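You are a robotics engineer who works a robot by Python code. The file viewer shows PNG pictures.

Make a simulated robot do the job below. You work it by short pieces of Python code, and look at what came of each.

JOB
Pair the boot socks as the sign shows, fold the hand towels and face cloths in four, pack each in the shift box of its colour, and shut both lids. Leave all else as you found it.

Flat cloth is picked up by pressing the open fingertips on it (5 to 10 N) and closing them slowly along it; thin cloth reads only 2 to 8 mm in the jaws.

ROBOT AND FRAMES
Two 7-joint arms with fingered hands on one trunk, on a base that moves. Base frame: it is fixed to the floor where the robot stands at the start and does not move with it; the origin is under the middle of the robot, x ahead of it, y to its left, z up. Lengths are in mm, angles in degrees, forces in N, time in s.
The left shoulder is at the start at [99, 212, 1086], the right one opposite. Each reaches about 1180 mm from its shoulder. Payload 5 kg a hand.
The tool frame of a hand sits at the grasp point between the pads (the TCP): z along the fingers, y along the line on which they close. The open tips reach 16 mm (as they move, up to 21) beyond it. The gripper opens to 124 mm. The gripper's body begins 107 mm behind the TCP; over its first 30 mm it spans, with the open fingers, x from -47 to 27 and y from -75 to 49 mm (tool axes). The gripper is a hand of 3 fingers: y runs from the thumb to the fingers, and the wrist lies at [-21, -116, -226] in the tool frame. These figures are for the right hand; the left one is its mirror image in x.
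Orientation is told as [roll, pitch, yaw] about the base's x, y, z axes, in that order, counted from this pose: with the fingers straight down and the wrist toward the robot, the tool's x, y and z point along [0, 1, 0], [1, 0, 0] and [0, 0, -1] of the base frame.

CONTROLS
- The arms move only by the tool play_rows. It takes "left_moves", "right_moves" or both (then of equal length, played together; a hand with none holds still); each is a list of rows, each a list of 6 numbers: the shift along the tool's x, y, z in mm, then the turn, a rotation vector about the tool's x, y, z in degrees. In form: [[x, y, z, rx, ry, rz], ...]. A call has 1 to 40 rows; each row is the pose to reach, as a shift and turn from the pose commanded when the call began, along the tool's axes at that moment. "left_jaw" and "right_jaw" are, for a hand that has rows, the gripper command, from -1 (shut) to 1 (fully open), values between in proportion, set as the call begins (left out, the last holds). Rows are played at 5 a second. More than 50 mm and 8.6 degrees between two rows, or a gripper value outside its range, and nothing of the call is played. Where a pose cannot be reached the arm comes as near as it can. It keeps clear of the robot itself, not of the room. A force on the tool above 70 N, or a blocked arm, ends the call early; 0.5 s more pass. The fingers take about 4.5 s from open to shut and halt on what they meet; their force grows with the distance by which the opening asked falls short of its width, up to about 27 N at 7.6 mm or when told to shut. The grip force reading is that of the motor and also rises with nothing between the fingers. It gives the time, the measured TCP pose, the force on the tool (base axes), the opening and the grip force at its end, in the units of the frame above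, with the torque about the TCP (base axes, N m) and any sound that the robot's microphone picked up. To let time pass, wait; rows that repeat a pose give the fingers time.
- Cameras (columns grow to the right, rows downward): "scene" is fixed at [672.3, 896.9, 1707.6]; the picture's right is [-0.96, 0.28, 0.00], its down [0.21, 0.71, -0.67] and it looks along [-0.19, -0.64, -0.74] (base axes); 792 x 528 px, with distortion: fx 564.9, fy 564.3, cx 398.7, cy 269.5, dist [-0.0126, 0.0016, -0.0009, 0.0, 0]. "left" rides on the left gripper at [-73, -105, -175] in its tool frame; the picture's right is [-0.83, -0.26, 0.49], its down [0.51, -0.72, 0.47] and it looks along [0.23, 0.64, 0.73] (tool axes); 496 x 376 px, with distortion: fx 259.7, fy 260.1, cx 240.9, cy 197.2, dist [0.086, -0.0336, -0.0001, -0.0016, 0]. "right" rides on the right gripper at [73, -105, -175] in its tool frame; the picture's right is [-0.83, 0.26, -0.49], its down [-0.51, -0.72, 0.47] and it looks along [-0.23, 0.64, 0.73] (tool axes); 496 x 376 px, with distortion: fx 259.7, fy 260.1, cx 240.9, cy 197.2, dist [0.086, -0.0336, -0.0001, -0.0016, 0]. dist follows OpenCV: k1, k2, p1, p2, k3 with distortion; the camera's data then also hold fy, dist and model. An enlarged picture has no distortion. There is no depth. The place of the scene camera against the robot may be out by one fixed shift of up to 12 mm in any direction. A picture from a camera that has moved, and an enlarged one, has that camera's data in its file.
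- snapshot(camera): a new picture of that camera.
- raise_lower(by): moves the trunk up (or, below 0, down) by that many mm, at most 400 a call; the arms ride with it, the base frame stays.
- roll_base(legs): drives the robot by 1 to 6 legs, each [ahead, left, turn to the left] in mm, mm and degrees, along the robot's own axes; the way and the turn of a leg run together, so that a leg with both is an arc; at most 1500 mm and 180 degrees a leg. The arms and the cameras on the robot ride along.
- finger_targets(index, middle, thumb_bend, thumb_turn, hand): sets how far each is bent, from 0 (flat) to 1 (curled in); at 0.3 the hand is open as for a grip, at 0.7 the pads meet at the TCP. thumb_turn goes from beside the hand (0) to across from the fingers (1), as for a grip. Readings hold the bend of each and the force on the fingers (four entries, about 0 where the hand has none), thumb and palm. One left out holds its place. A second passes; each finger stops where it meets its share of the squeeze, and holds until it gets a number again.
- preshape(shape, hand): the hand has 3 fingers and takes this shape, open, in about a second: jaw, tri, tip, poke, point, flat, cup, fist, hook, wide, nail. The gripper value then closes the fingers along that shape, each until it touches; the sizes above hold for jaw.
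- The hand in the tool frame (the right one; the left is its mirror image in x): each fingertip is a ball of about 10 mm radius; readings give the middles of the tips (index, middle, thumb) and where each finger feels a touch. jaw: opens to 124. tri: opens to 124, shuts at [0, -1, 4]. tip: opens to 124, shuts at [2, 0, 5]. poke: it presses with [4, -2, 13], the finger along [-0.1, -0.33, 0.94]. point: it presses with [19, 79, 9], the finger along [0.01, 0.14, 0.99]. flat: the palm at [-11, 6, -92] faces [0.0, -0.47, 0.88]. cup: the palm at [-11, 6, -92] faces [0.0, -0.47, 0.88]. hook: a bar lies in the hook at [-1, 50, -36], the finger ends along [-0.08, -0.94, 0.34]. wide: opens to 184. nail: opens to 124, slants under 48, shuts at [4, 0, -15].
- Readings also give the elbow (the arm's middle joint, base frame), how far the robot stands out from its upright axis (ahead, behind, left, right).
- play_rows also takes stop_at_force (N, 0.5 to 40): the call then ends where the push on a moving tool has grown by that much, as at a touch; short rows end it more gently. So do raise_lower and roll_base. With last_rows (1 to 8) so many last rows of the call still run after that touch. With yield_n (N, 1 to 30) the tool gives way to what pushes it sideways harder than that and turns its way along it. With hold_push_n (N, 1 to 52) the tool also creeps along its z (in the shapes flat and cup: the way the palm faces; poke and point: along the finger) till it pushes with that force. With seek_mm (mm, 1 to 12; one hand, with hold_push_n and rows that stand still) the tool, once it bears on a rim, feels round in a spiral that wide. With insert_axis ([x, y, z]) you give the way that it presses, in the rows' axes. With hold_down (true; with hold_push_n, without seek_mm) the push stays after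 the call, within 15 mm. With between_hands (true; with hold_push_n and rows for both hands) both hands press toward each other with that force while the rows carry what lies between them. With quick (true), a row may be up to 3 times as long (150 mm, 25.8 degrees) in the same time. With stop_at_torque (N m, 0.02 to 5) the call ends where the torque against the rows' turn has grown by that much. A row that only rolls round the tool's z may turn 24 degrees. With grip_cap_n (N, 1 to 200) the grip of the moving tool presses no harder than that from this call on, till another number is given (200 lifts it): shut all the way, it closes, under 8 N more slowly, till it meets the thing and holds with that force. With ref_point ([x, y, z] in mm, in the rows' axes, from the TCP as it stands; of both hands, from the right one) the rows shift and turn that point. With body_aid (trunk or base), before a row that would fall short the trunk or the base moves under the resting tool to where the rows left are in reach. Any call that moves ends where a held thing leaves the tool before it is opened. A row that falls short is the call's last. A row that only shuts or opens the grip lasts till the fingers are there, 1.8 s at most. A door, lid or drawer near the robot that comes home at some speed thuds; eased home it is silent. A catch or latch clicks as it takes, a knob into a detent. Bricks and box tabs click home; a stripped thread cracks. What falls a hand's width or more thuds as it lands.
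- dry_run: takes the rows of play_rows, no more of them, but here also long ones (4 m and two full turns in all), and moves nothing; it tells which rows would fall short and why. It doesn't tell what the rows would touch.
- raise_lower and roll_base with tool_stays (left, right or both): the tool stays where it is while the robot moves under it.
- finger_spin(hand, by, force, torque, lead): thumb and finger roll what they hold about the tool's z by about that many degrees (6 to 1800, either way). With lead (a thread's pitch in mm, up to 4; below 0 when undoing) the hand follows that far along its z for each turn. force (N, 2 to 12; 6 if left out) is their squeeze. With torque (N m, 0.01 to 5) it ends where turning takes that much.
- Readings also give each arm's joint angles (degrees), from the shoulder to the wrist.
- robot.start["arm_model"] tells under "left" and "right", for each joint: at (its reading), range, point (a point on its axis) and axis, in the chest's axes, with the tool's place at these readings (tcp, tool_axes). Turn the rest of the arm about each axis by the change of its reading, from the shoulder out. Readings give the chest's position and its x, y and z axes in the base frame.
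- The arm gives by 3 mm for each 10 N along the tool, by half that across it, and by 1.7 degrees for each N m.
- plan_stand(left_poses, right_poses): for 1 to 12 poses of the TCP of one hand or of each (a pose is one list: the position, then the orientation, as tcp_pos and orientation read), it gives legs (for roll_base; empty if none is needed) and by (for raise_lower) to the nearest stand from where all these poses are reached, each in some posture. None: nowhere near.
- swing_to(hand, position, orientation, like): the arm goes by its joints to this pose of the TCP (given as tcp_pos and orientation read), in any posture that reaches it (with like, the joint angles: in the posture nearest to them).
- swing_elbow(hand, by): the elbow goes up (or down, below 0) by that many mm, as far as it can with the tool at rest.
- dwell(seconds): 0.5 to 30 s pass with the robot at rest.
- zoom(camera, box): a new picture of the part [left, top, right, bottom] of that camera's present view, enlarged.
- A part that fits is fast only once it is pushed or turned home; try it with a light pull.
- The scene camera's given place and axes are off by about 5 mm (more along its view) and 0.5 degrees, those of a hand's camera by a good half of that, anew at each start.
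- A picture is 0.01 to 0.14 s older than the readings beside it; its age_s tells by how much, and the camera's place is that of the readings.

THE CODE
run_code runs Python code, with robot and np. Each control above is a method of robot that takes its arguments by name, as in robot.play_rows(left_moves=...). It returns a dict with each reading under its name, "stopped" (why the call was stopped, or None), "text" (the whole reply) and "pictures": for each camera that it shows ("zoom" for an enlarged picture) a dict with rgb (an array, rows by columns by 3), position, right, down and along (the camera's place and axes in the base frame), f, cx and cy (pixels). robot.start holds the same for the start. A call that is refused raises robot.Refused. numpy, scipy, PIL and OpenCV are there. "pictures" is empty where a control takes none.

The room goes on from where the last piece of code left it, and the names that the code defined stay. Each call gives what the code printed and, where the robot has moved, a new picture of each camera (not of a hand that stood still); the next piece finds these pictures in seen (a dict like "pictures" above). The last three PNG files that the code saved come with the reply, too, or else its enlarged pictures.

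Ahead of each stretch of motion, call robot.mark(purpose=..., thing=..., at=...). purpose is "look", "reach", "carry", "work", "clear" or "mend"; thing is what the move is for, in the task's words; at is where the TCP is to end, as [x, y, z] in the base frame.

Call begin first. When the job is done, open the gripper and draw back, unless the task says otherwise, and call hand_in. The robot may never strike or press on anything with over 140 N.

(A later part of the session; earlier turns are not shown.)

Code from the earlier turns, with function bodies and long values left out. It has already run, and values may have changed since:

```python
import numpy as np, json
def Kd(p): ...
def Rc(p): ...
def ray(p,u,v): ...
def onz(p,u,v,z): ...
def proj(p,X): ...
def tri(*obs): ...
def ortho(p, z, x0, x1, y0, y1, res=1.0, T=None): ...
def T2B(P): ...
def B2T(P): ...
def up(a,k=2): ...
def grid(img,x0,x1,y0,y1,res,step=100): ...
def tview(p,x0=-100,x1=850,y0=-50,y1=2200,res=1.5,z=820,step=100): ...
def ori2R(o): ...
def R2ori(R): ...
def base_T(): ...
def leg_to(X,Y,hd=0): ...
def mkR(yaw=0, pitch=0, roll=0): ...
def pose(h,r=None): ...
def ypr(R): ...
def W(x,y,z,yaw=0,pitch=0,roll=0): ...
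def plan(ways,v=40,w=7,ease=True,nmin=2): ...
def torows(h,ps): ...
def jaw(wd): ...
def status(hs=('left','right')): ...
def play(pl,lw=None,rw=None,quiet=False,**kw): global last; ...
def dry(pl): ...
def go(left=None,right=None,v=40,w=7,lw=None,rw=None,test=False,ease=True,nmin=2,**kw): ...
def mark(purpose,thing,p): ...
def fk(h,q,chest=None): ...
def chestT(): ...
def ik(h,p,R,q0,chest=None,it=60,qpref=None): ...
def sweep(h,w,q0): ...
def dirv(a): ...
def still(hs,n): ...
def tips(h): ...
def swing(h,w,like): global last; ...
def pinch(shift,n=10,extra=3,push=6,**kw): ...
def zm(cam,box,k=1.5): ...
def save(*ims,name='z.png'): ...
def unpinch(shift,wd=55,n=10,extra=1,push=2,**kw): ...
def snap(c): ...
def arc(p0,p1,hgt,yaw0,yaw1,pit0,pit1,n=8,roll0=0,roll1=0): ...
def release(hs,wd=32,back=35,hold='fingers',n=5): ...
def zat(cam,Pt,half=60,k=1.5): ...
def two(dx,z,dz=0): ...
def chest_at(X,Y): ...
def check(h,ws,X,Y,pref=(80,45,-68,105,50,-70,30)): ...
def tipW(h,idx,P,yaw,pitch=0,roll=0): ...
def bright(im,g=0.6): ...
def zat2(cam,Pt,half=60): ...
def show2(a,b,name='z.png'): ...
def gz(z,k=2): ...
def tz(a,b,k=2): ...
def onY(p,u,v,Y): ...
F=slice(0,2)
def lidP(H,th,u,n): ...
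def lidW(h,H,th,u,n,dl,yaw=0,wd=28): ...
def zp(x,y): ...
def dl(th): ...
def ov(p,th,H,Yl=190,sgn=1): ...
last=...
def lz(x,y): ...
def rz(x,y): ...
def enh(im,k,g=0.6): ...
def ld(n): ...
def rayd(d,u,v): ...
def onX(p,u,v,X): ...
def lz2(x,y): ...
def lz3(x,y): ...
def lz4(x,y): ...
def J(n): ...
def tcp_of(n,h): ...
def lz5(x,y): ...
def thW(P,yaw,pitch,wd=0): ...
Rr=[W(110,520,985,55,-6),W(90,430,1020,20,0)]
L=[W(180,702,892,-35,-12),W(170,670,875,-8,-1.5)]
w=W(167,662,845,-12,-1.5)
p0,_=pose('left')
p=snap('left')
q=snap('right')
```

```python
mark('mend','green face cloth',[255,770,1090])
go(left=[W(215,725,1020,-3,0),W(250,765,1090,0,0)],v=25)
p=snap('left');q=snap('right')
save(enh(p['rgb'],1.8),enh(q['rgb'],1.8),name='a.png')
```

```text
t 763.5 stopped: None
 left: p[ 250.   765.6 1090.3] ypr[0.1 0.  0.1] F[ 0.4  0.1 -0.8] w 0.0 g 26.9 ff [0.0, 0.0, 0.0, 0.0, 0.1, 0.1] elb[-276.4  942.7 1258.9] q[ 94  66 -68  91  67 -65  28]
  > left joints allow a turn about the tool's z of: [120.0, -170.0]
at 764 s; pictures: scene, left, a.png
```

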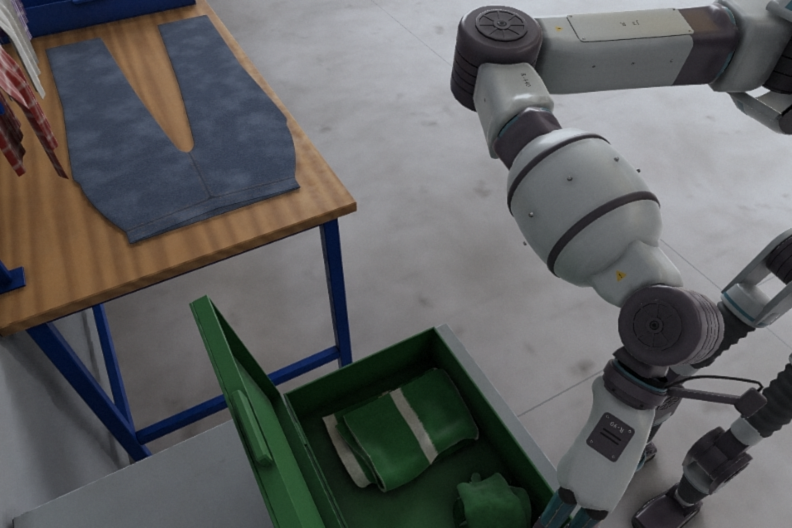

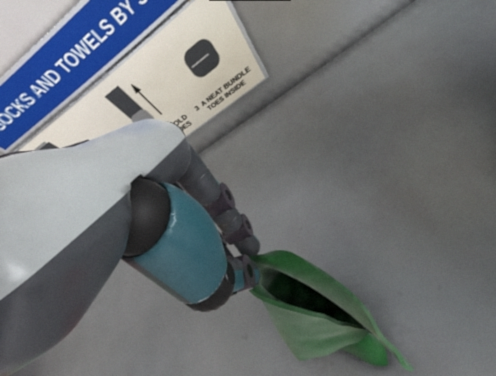

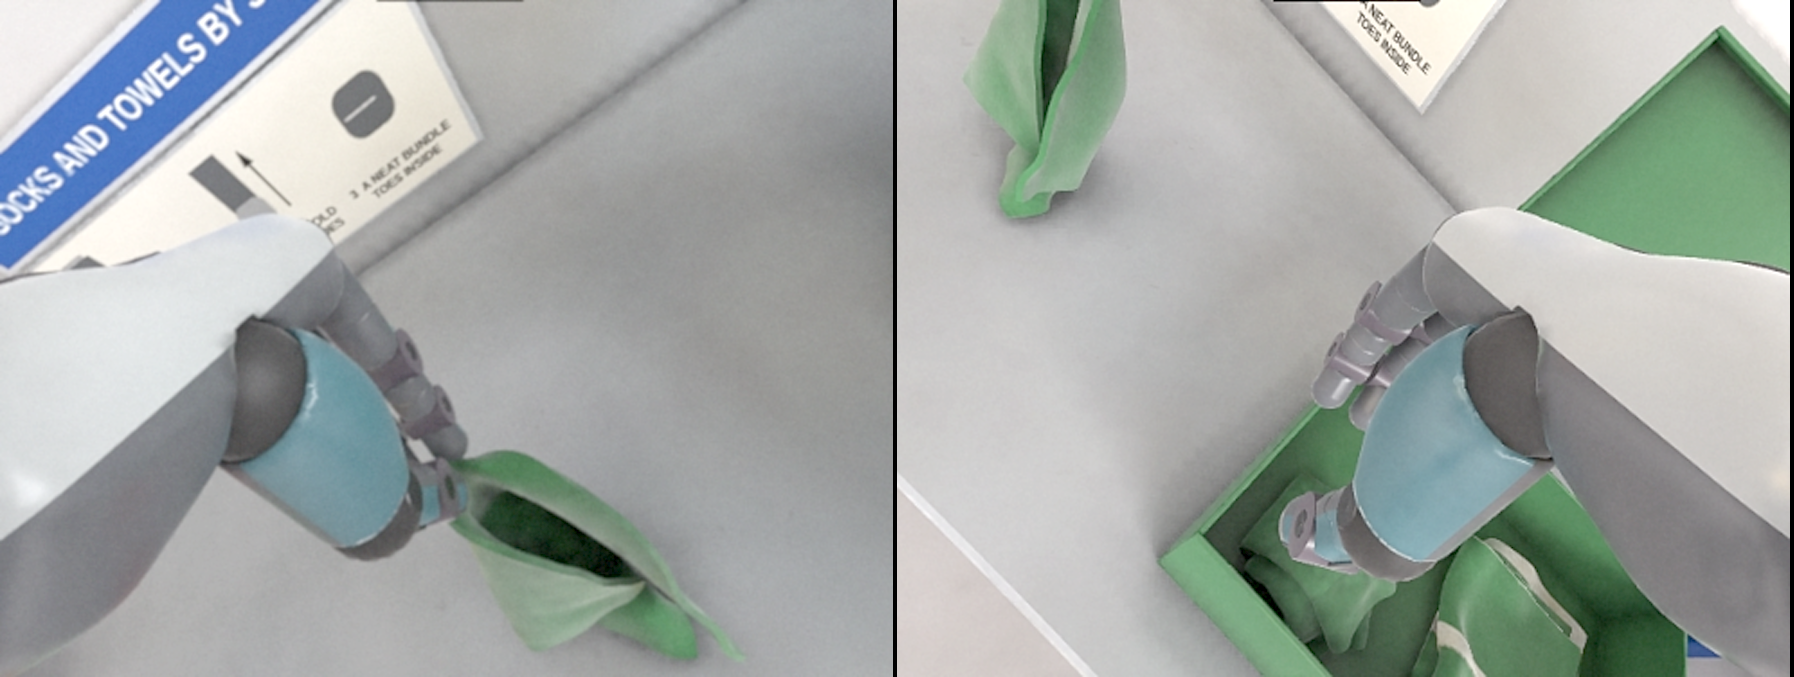

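```python
a=zm('left',[230,220,436,376],1.8); b=zm('right',[0,0,170,129],1.8)
save(enh(a,1),enh(b,1),name='a.png')
print(tri((p,744/1.8,660/1.8),(q,(1075-897)/1.8,190/1.8)))
X,e=tri((p,744/1.8,660/1.8),(q,(1075-897)/1.8,190/1.8)); print(B2T(X),e)
X,e=tri((p,642/1.8,583/1.8),(q,(1038-897)/1.8,150/1.8)); print(B2T(X),e)
X,e=tri((p,535/1.8,650/1.8),(q,(963-897)/1.8,78/1.8)); print(B2T(X),e)
X,e=tri((p,695/1.8,655/1.8),(q,(1010-897)/1.8,213/1.8)); print(B2T(X),e)
```

```text
(array([ 410.5, 1000.4,  900.8]), [11.5, 11.5])
[160.8 688.9 900.8] [11.5, 11.5]
[197.9 735.4 875.9] [11.7, 11.7]
[193.4 824.2 866.8] [4.0, 4.0]
[161.  727.2 828.5] [4.5, 4.5]
at 765 s; pictures: a.png
```

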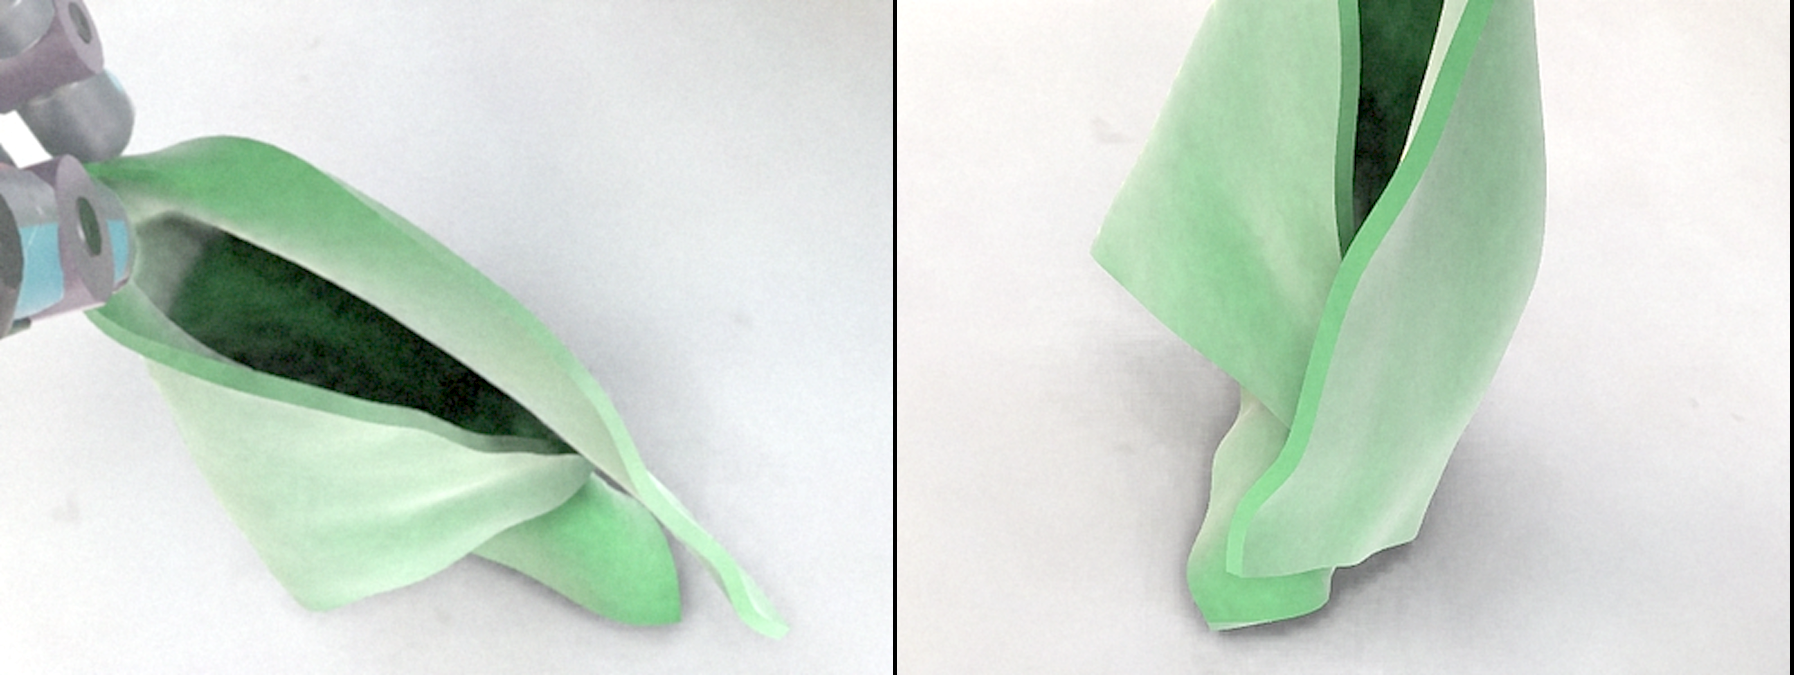

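```python
X,e=tri((p,408.8,366.5),(q,63.8,109.4)); print('c1',B2T(X),e)
mark('mend','green face cloth',[250,765,1090])
last=robot.roll_base(legs=[leg_to(-430,720,0)],tool_stays='both')
status(); print(base_T())
```

```text
c1 [148.9 705.  874.1] [6.6, 6.6]
t 774.6 stopped: None
 left: p[ 251.2  765.  1090.6] ypr[0.5 0.1 0.1] F[ 0.2  0.2 -1.2] w 0.0 g 26.8 ff [0.0, 0.0, 0.0, 0.0, 0.0, 0.1] elb[  10.1 1200.2 1228.2] q[ 98  38 -74 118  49 -93  74]
 right: p[  92.1  428.7 1020.3] ypr[20.4 -0.1 -0.1] F[-0.2 -0.3 -0.5] w 42.6 g 0.1 ff [0.0, 0.1, 0.0, 0.1, 0.1, 0.1] elb[-295.4   35.4 1303.9] q[ 115   84 -104  138   58  -54   43]
(array([-432.3,  722. ]), 0.15000000000000036)
at 775 s; pictures: scene, right
```

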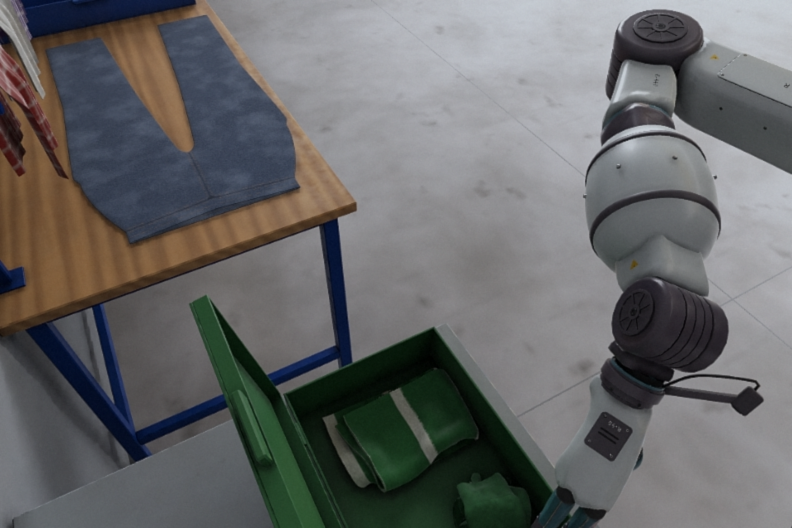

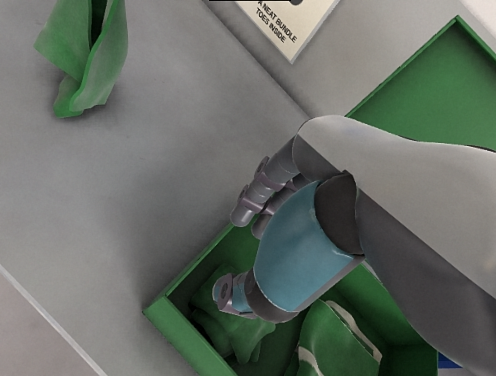

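```python
L=[W(325,785,1015,-4,0),W(405,845,940,-10,0),W(455,935,890,-18,0)]
Rr=[W(120,480,1015,12,0),W(160,530,1005,2,0),W(200,580,985,-8,0)]
r=go(left=L,right=Rr,test=True); print(r['text'][:100])
if 'every row' in r['text']:
    mark('mend','green face cloth',[455,935,890])
    go(left=L,right=Rr,v=22,rw=45)
    p=snap('left');q=snap('right')
    save(enh(p['rgb'],1.8),enh(q['rgb'],1.8),name='a.png')
    save(tview(q,50,550,550,1050,0.6,z=825,step=50),tview(p,50,550,550,1050,0.6,z=825,step=50),name='b.png')
```

```text
dry 11 rows: every row is in reach
left fingertips at the last pose, as now bent (base frame): [[645.0, 1296.0, 885.0], [644.0, 1321.0, 886.0], [626.0, 1306.0, 886.0]]
right fingertips at the last pose, as now bent (base frame): [[503.0, 915.0, 980.0], [505.0, 891.0, 980.0], [439.0, 901.0, 981.0]]
every row is in reach
left fingertips at the last pose, as now bent (base frame): [[645.0, 1296.0, 8
t 779.9 stopped: None
 left: p[455.4 935.5 889.4] ypr[-17.9   0.    0.2] F[ 0.2  0.2 -0.8] w 0.0 g 26.8 ff [0.1, 0.1, 0.1, 0.0, 0.1, 0.0] elb[ -22.1 1221.5 1169.9] q[ 88  41 -78  78  60 -49  24]
 right: p[199.9 580.4 985.5] ypr[-8.  0.  0.] F[-0.3 -1.2 -0.5] w 42.6 g 0.0 ff [0.1, 0.1, 0.1, 0.0, 0.0, 0.0] elb[ -48.8  159.3 1288. ] q[ 108   51 -101  127   44  -80   92]
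  > left joints allow a turn about the tool's z of: [90.0, -150.0]
  > right joints allow a turn about the tool's z of: [90.0, -250.0]
at 780 s; pictures: scene, right, left, a.png, b.png
```

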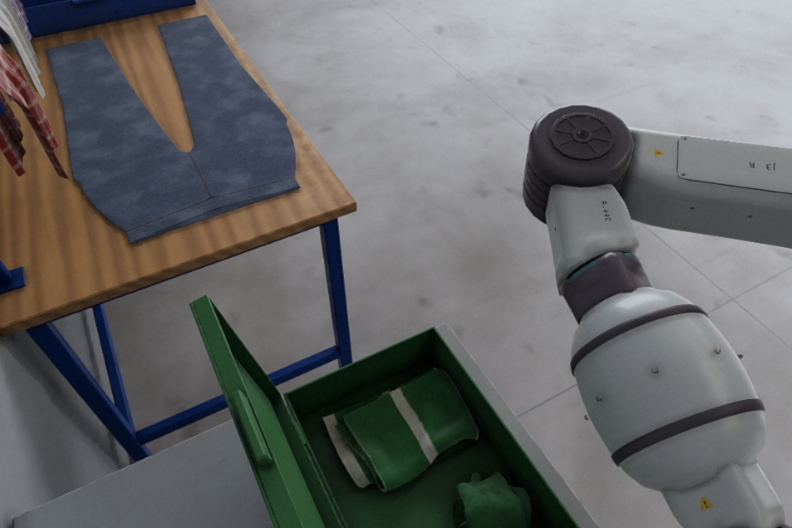

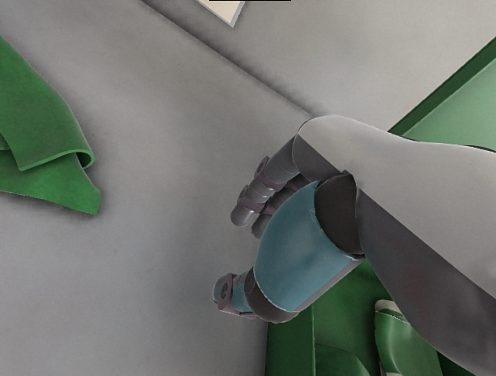

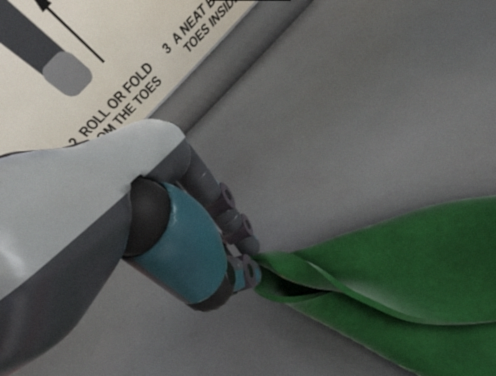

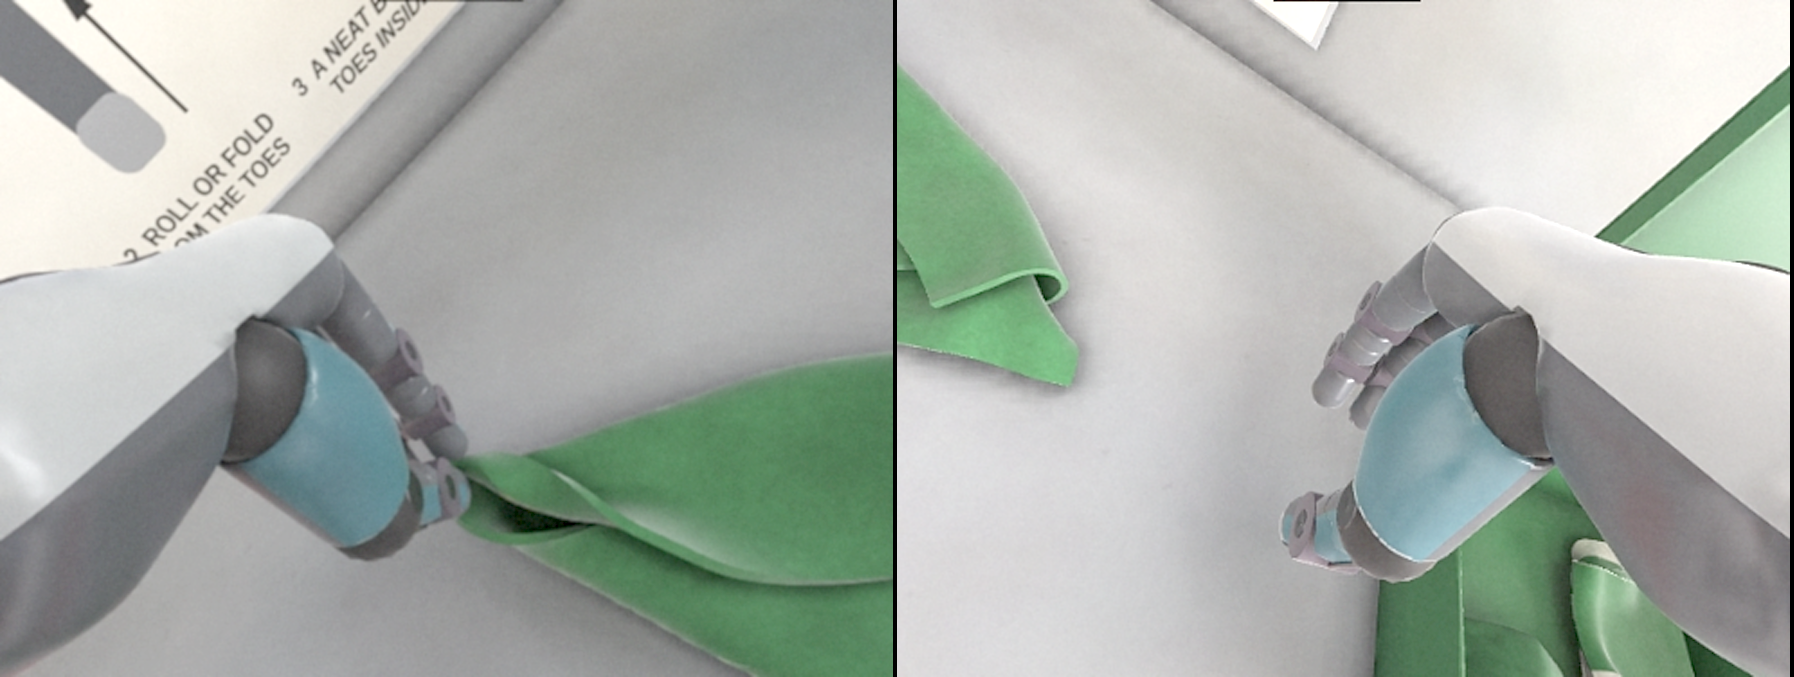

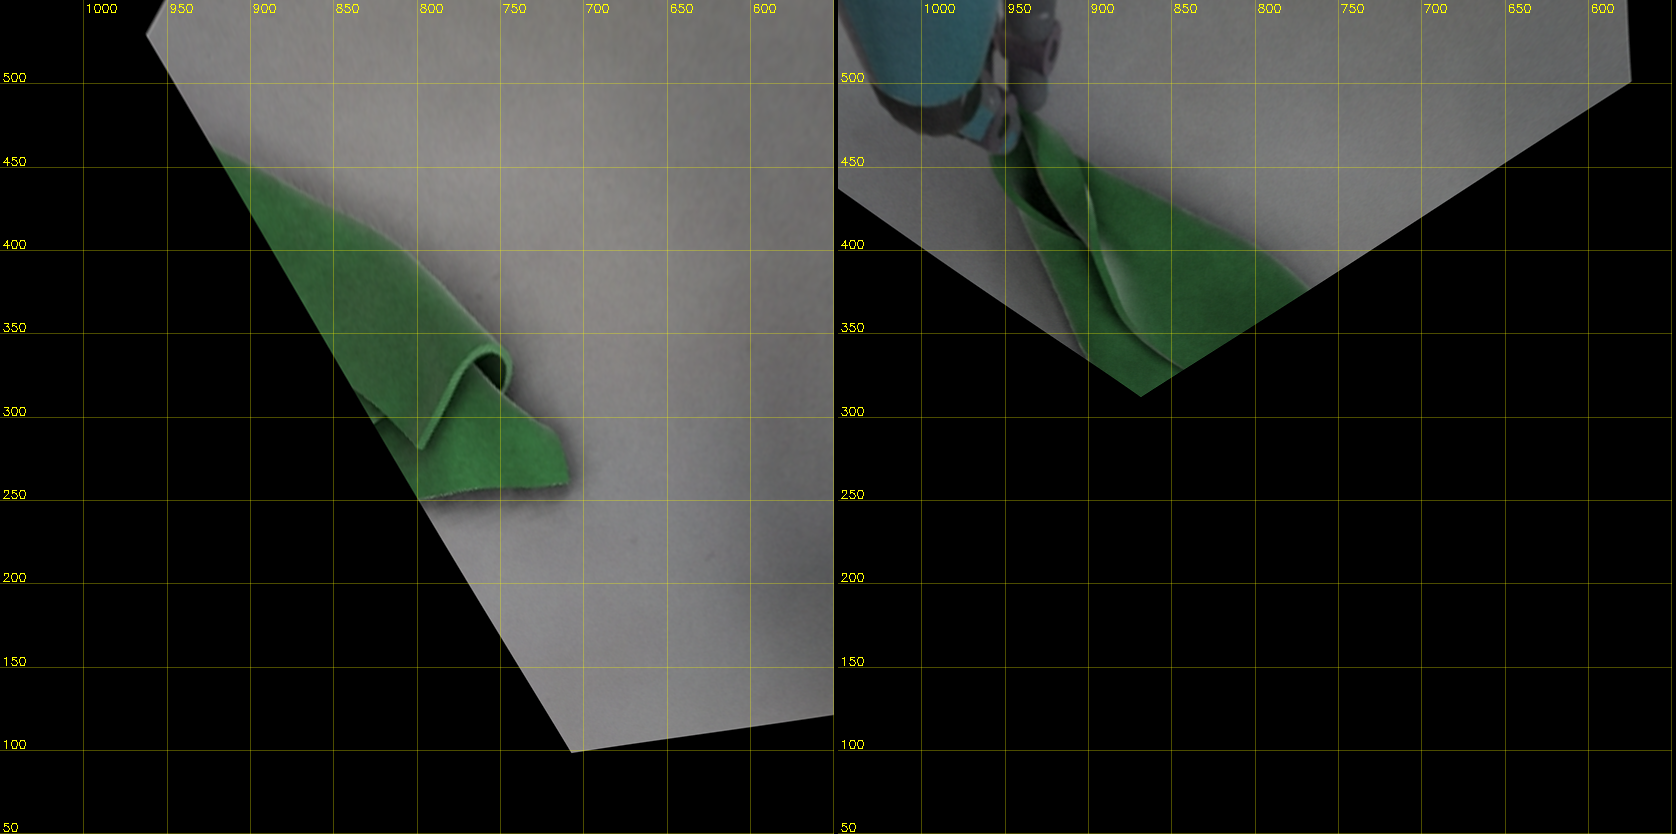

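```python
L=[W(450,930,905,-20,0),W(446,926,925,-22,0)]
Rr=[W(225,690,965,8,8),tipW('right',F,[296,838,890],20,15)]
r=go(left=L,right=Rr,test=True); print(r['text'][:100])
if 'every row' in r['text']:
    mark('mend','green face cloth',Rr[-1][0])
    go(left=L,right=Rr,v=35)
    p=snap('left');q2=snap('right')
    print(tips('right'))
    save(enh(p['rgb'],1.8),enh(q2['rgb'],1.8),name='a.png')
    save(tview(q2,150,550,650,1050,0.5,z=830,step=50),tview(p,150,550,650,1050,0.5,z=830,step=50),name='b.png')
```

```text
dry 9 rows: every row is in reach
left fingertips at the last pose, as now bent (base frame): [[637.0, 1285.0, 921.0], [637.0, 1310.0, 922.0], [618.0, 1296.0, 922.0]]
right fingertips at the last pose, as now bent (base frame): [[504.0, 1185.0, 890.0], [517.0, 1165.0, 890.0], [456.0, 1144.0, 907.0]]
every row is in reach
left fingertips at the last pose, as now bent (base frame): [[637.0, 1285.0, 9
t 782.3 stopped: None
 left: p[445.4 926.  925.1] ypr[-22.2  -0.1  -0.3] F[ 0.4  0.  -0.6] w 0.0 g 26.7 ff [0.1, 0.0, 0.0, 0.0, 0.0, 0.0] elb[ -25.5 1230.3 1184.2] q[ 90  42 -77  81  64 -51  20]
 right: p[267.  830.7 903.1] ypr[19.9 15.  -0.2] F[-0.2 -0.7 -0.8] w 42.6 g 0.0 ff [0.0, 0.0, 0.0, 0.1, 0.0, 0.1] elb[  83.   385.2 1251.8] q[ 104   19 -101   93   64  -66   62]
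  > left joints allow a turn about the tool's z of: [100.0, -160.0]
  > right joints allow a turn about the tool's z of: [90.0, -150.0]
[[291.9 849.5 890.1]
 [300.1 826.6 889.6]
 [236.4 819.  907.2]]
at 782 s; pictures: scene, right, left, a.png, b.png
```

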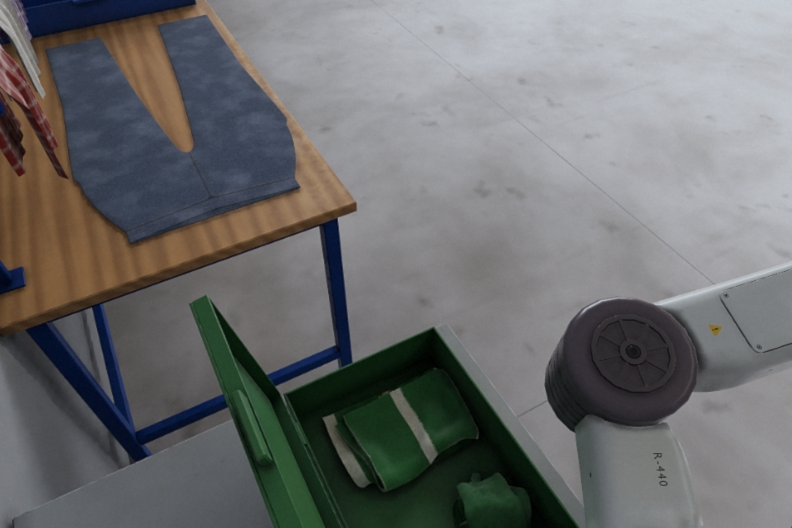

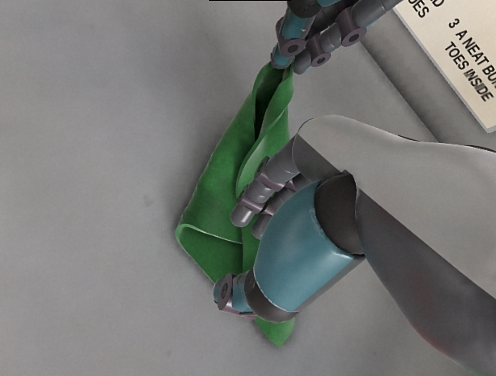

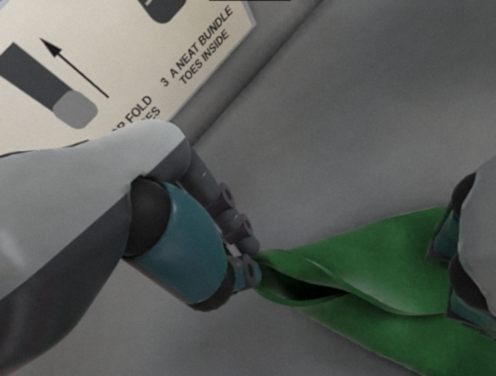

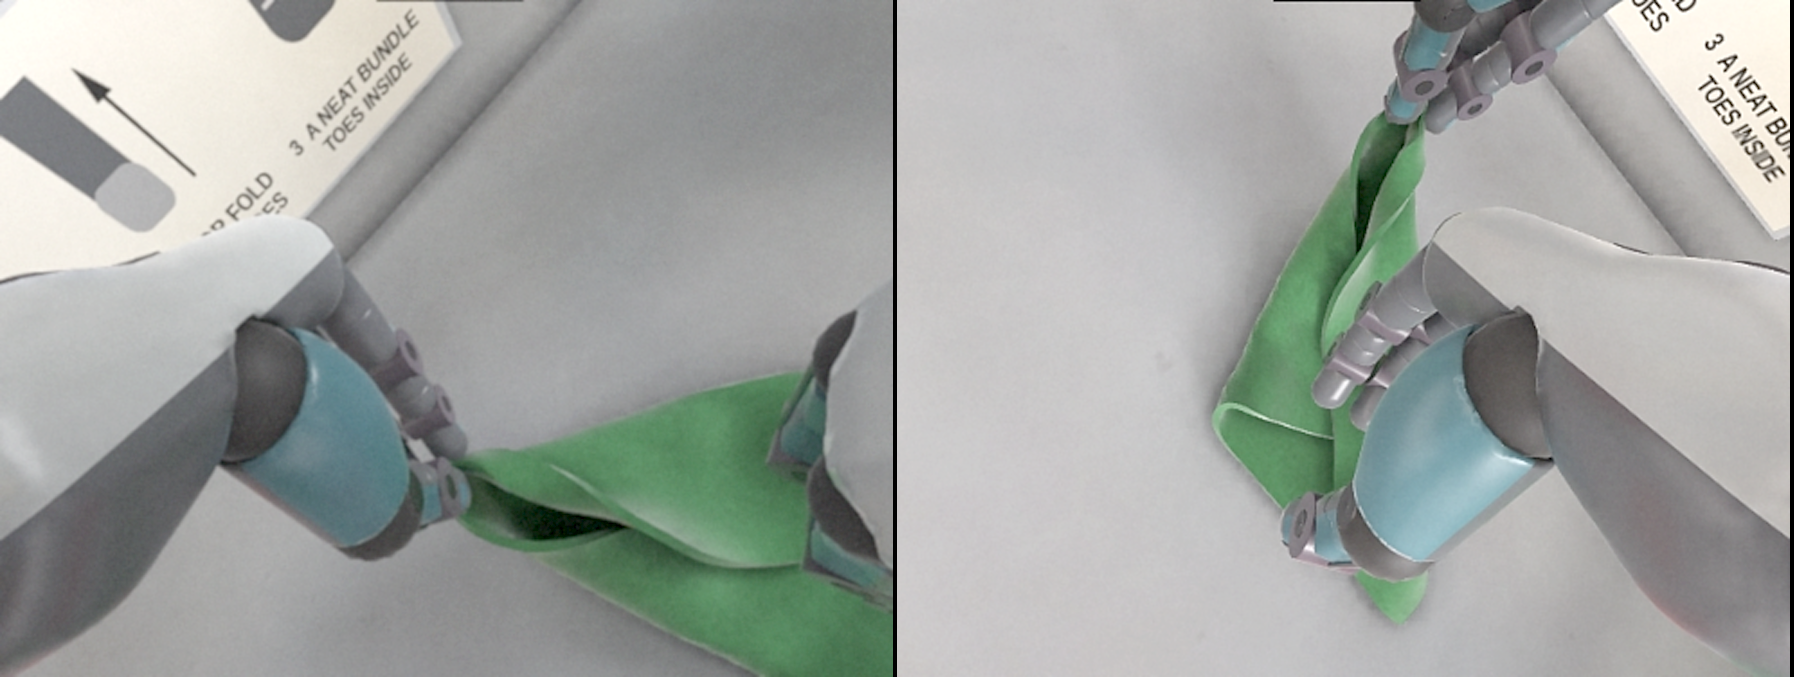

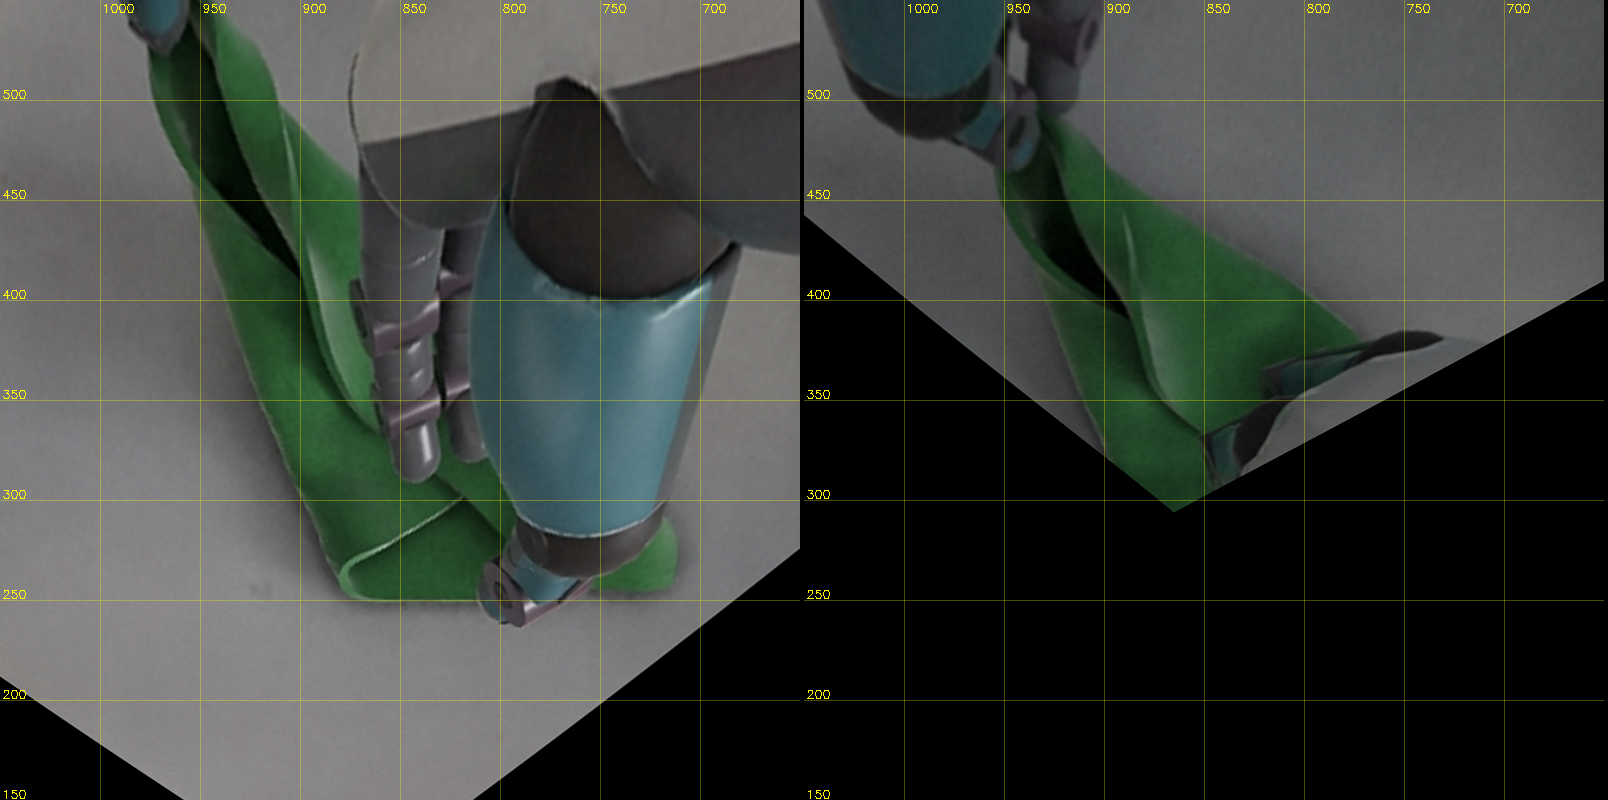

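```python
P=[(322,885,868),(328,893,846),(340,858,843),(360,815,843),(388,770,844),(418,722,845),(440,680,848),(440,655,885)]
Y=[20,20,18,14,10,5,0,-4]
Rr=[tipW('right',F,list(a),y,15) for a,y in zip(P,Y)]
Rr.append(W(385,675,905,-8,3))
r=go(right=Rr,test=True); print(r['text'][:60])
if 'every row' in r['text']:
    mark('mend','green face cloth',Rr[-2][0])
    go(right=Rr[:-1],v=16)
    p=snap('left');q2=snap('right')
    print(tips('right'))
    save(enh(p['rgb'],1.8),enh(q2['rgb'],1.8),name='a.png')
    save(tview(q2,150,550,600,1000,0.5,z=826,step=50),tview(p,150,550,600,1000,0.5,z=824,step=50),name='b.png')
```

```text
dry 13 rows: every row is in reach
right fingertips at the last pose, as now bent (base frame): [[664.0, 1047.0, 897.0], [665.0, 1023.0, 897.0], [600.0, 1033.0, 902.0]]
every row is in reach
right fingertips at the last pose, as 
t 787.7 stopped: None
 right: p[410.9 659.5 897.3] ypr[-4.  15.   0.1] F[-0.5 -1.3 -0.6] w 43.2 g 0.0 ff [0.1, 0.1, 0.0, 0.0, 0.1, 0.0] elb[  61.7  326.4 1248. ] q[103  27 -99  77  67 -65  62]
  > right joints allow a turn about the tool's z of: [100.0, -110.0]
[[441.4 666.6 884.3]
 [439.1 641.7 883.6]
 [378.2 661.3 901.4]]
at 788 s; pictures: scene, right, a.png, b.png
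```

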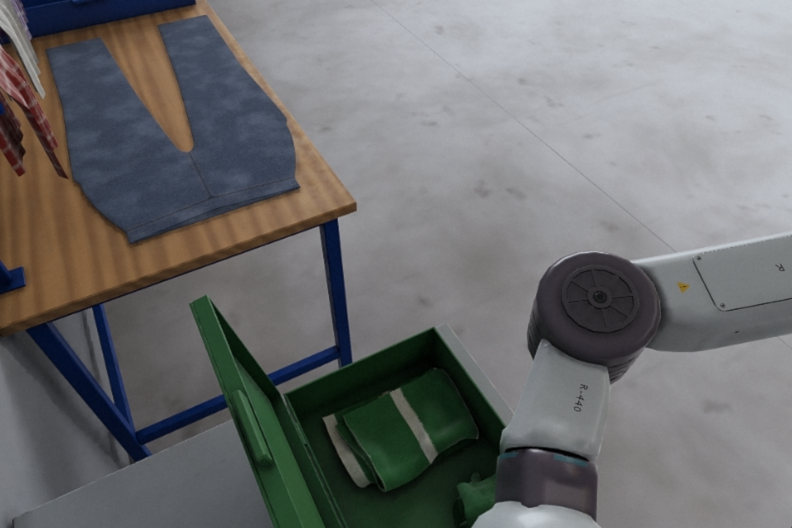

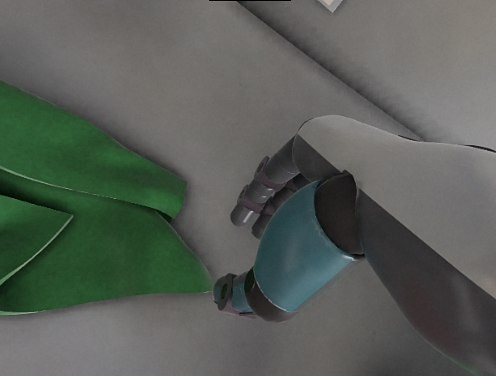

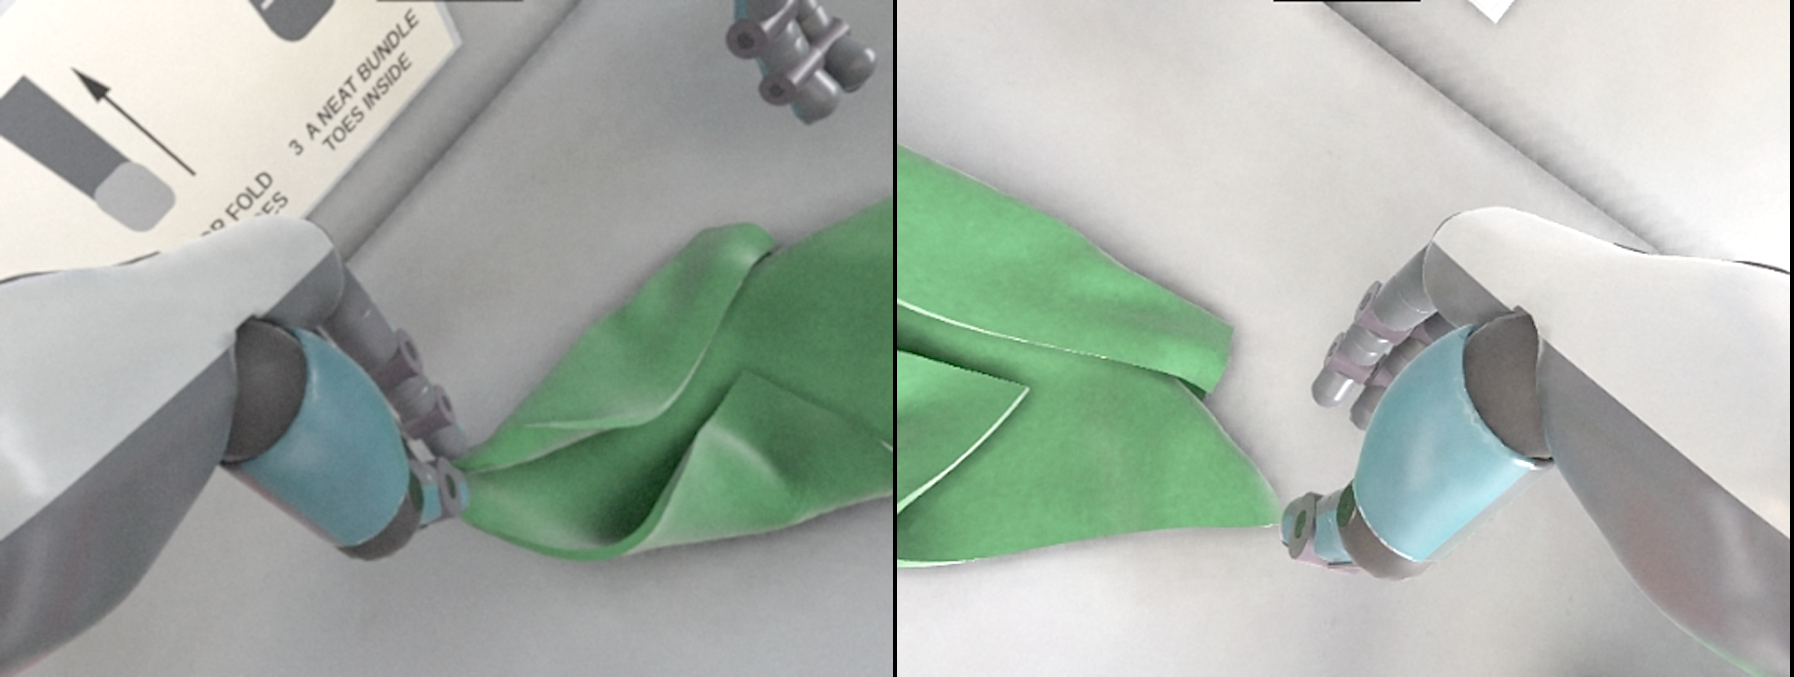

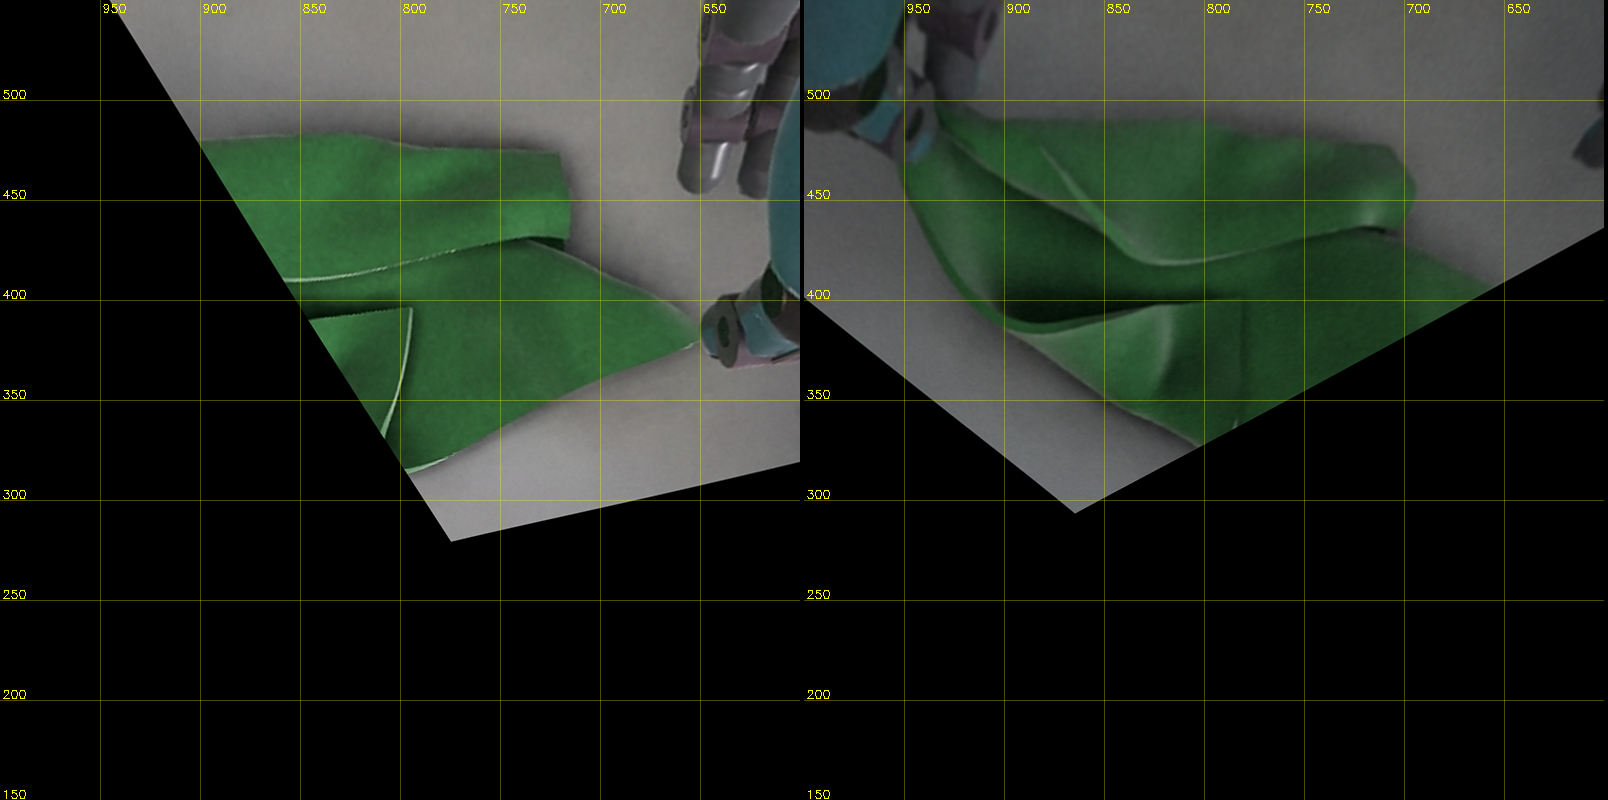

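```python
a=zm('left',[340,90,480,196],1.8); b=zm('right',[90,140,230,246],1.8)
save(enh(a,1,0.9),enh(b,1,0.9),name='a.png')
```

```text
at 788 s; pictures: a.png
```

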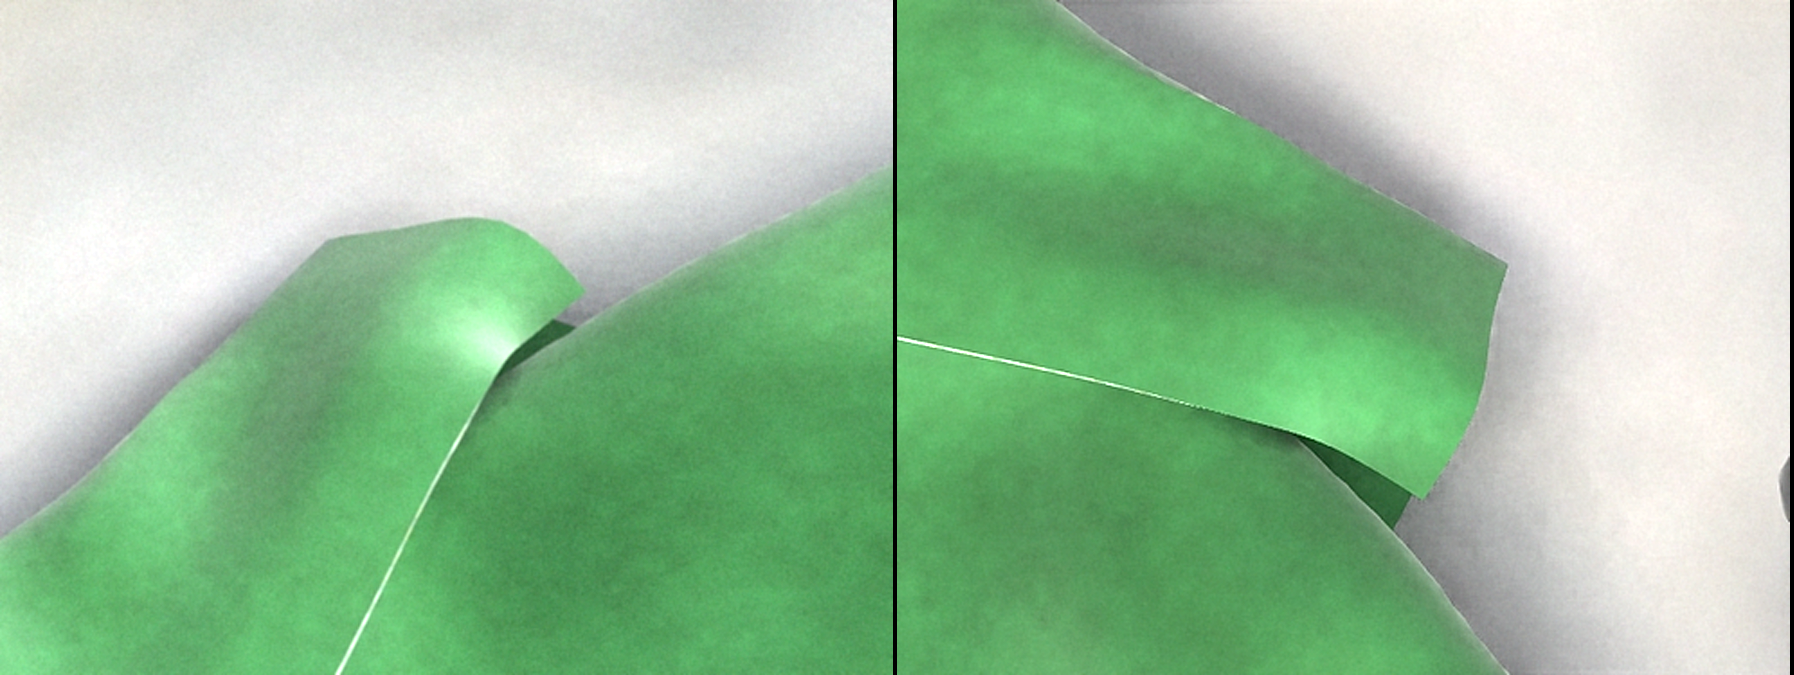

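```python
mark('mend','green face cloth',[445,745,845])
go(right=[W(402,705,895,-2,6),W(403,742,872,0,-3),W(404,744,853,0,-4)],v=20,rw=0,quiet=True)
play(still(['right'],4),hold_push_n=4)
print(tips('right'))
q2=snap('right');p=snap('left')
save(enh(p['rgb'],1.8),enh(q2['rgb'],1.8),name='a.png')
```

```text
t 790.7 stopped: None
 right: p[403.7 744.5 849.8] ypr[-0.1 -3.8  0.2] F[-0.  -0.6  0.4] w 0.0 g 27.0 ff [0.0, 0.0, 0.1, 0.0, 0.0, 0.0] elb[  68.8  358.4 1215.1] q[ 100   22 -104   85   38  -60   85]
  > left_mean force: [0.38, 0.23, -0.98]
  > right_mean force: [0.25, -0.73, 0.49]
  > right joints allow a turn about the tool's z of: [130.0, -40.0]
[[409.4 751.7 845.1]
 [404.1 728.8 846.3]
 [398.2 742.7 846.3]]
at 791 s; pictures: scene, right, a.png
```

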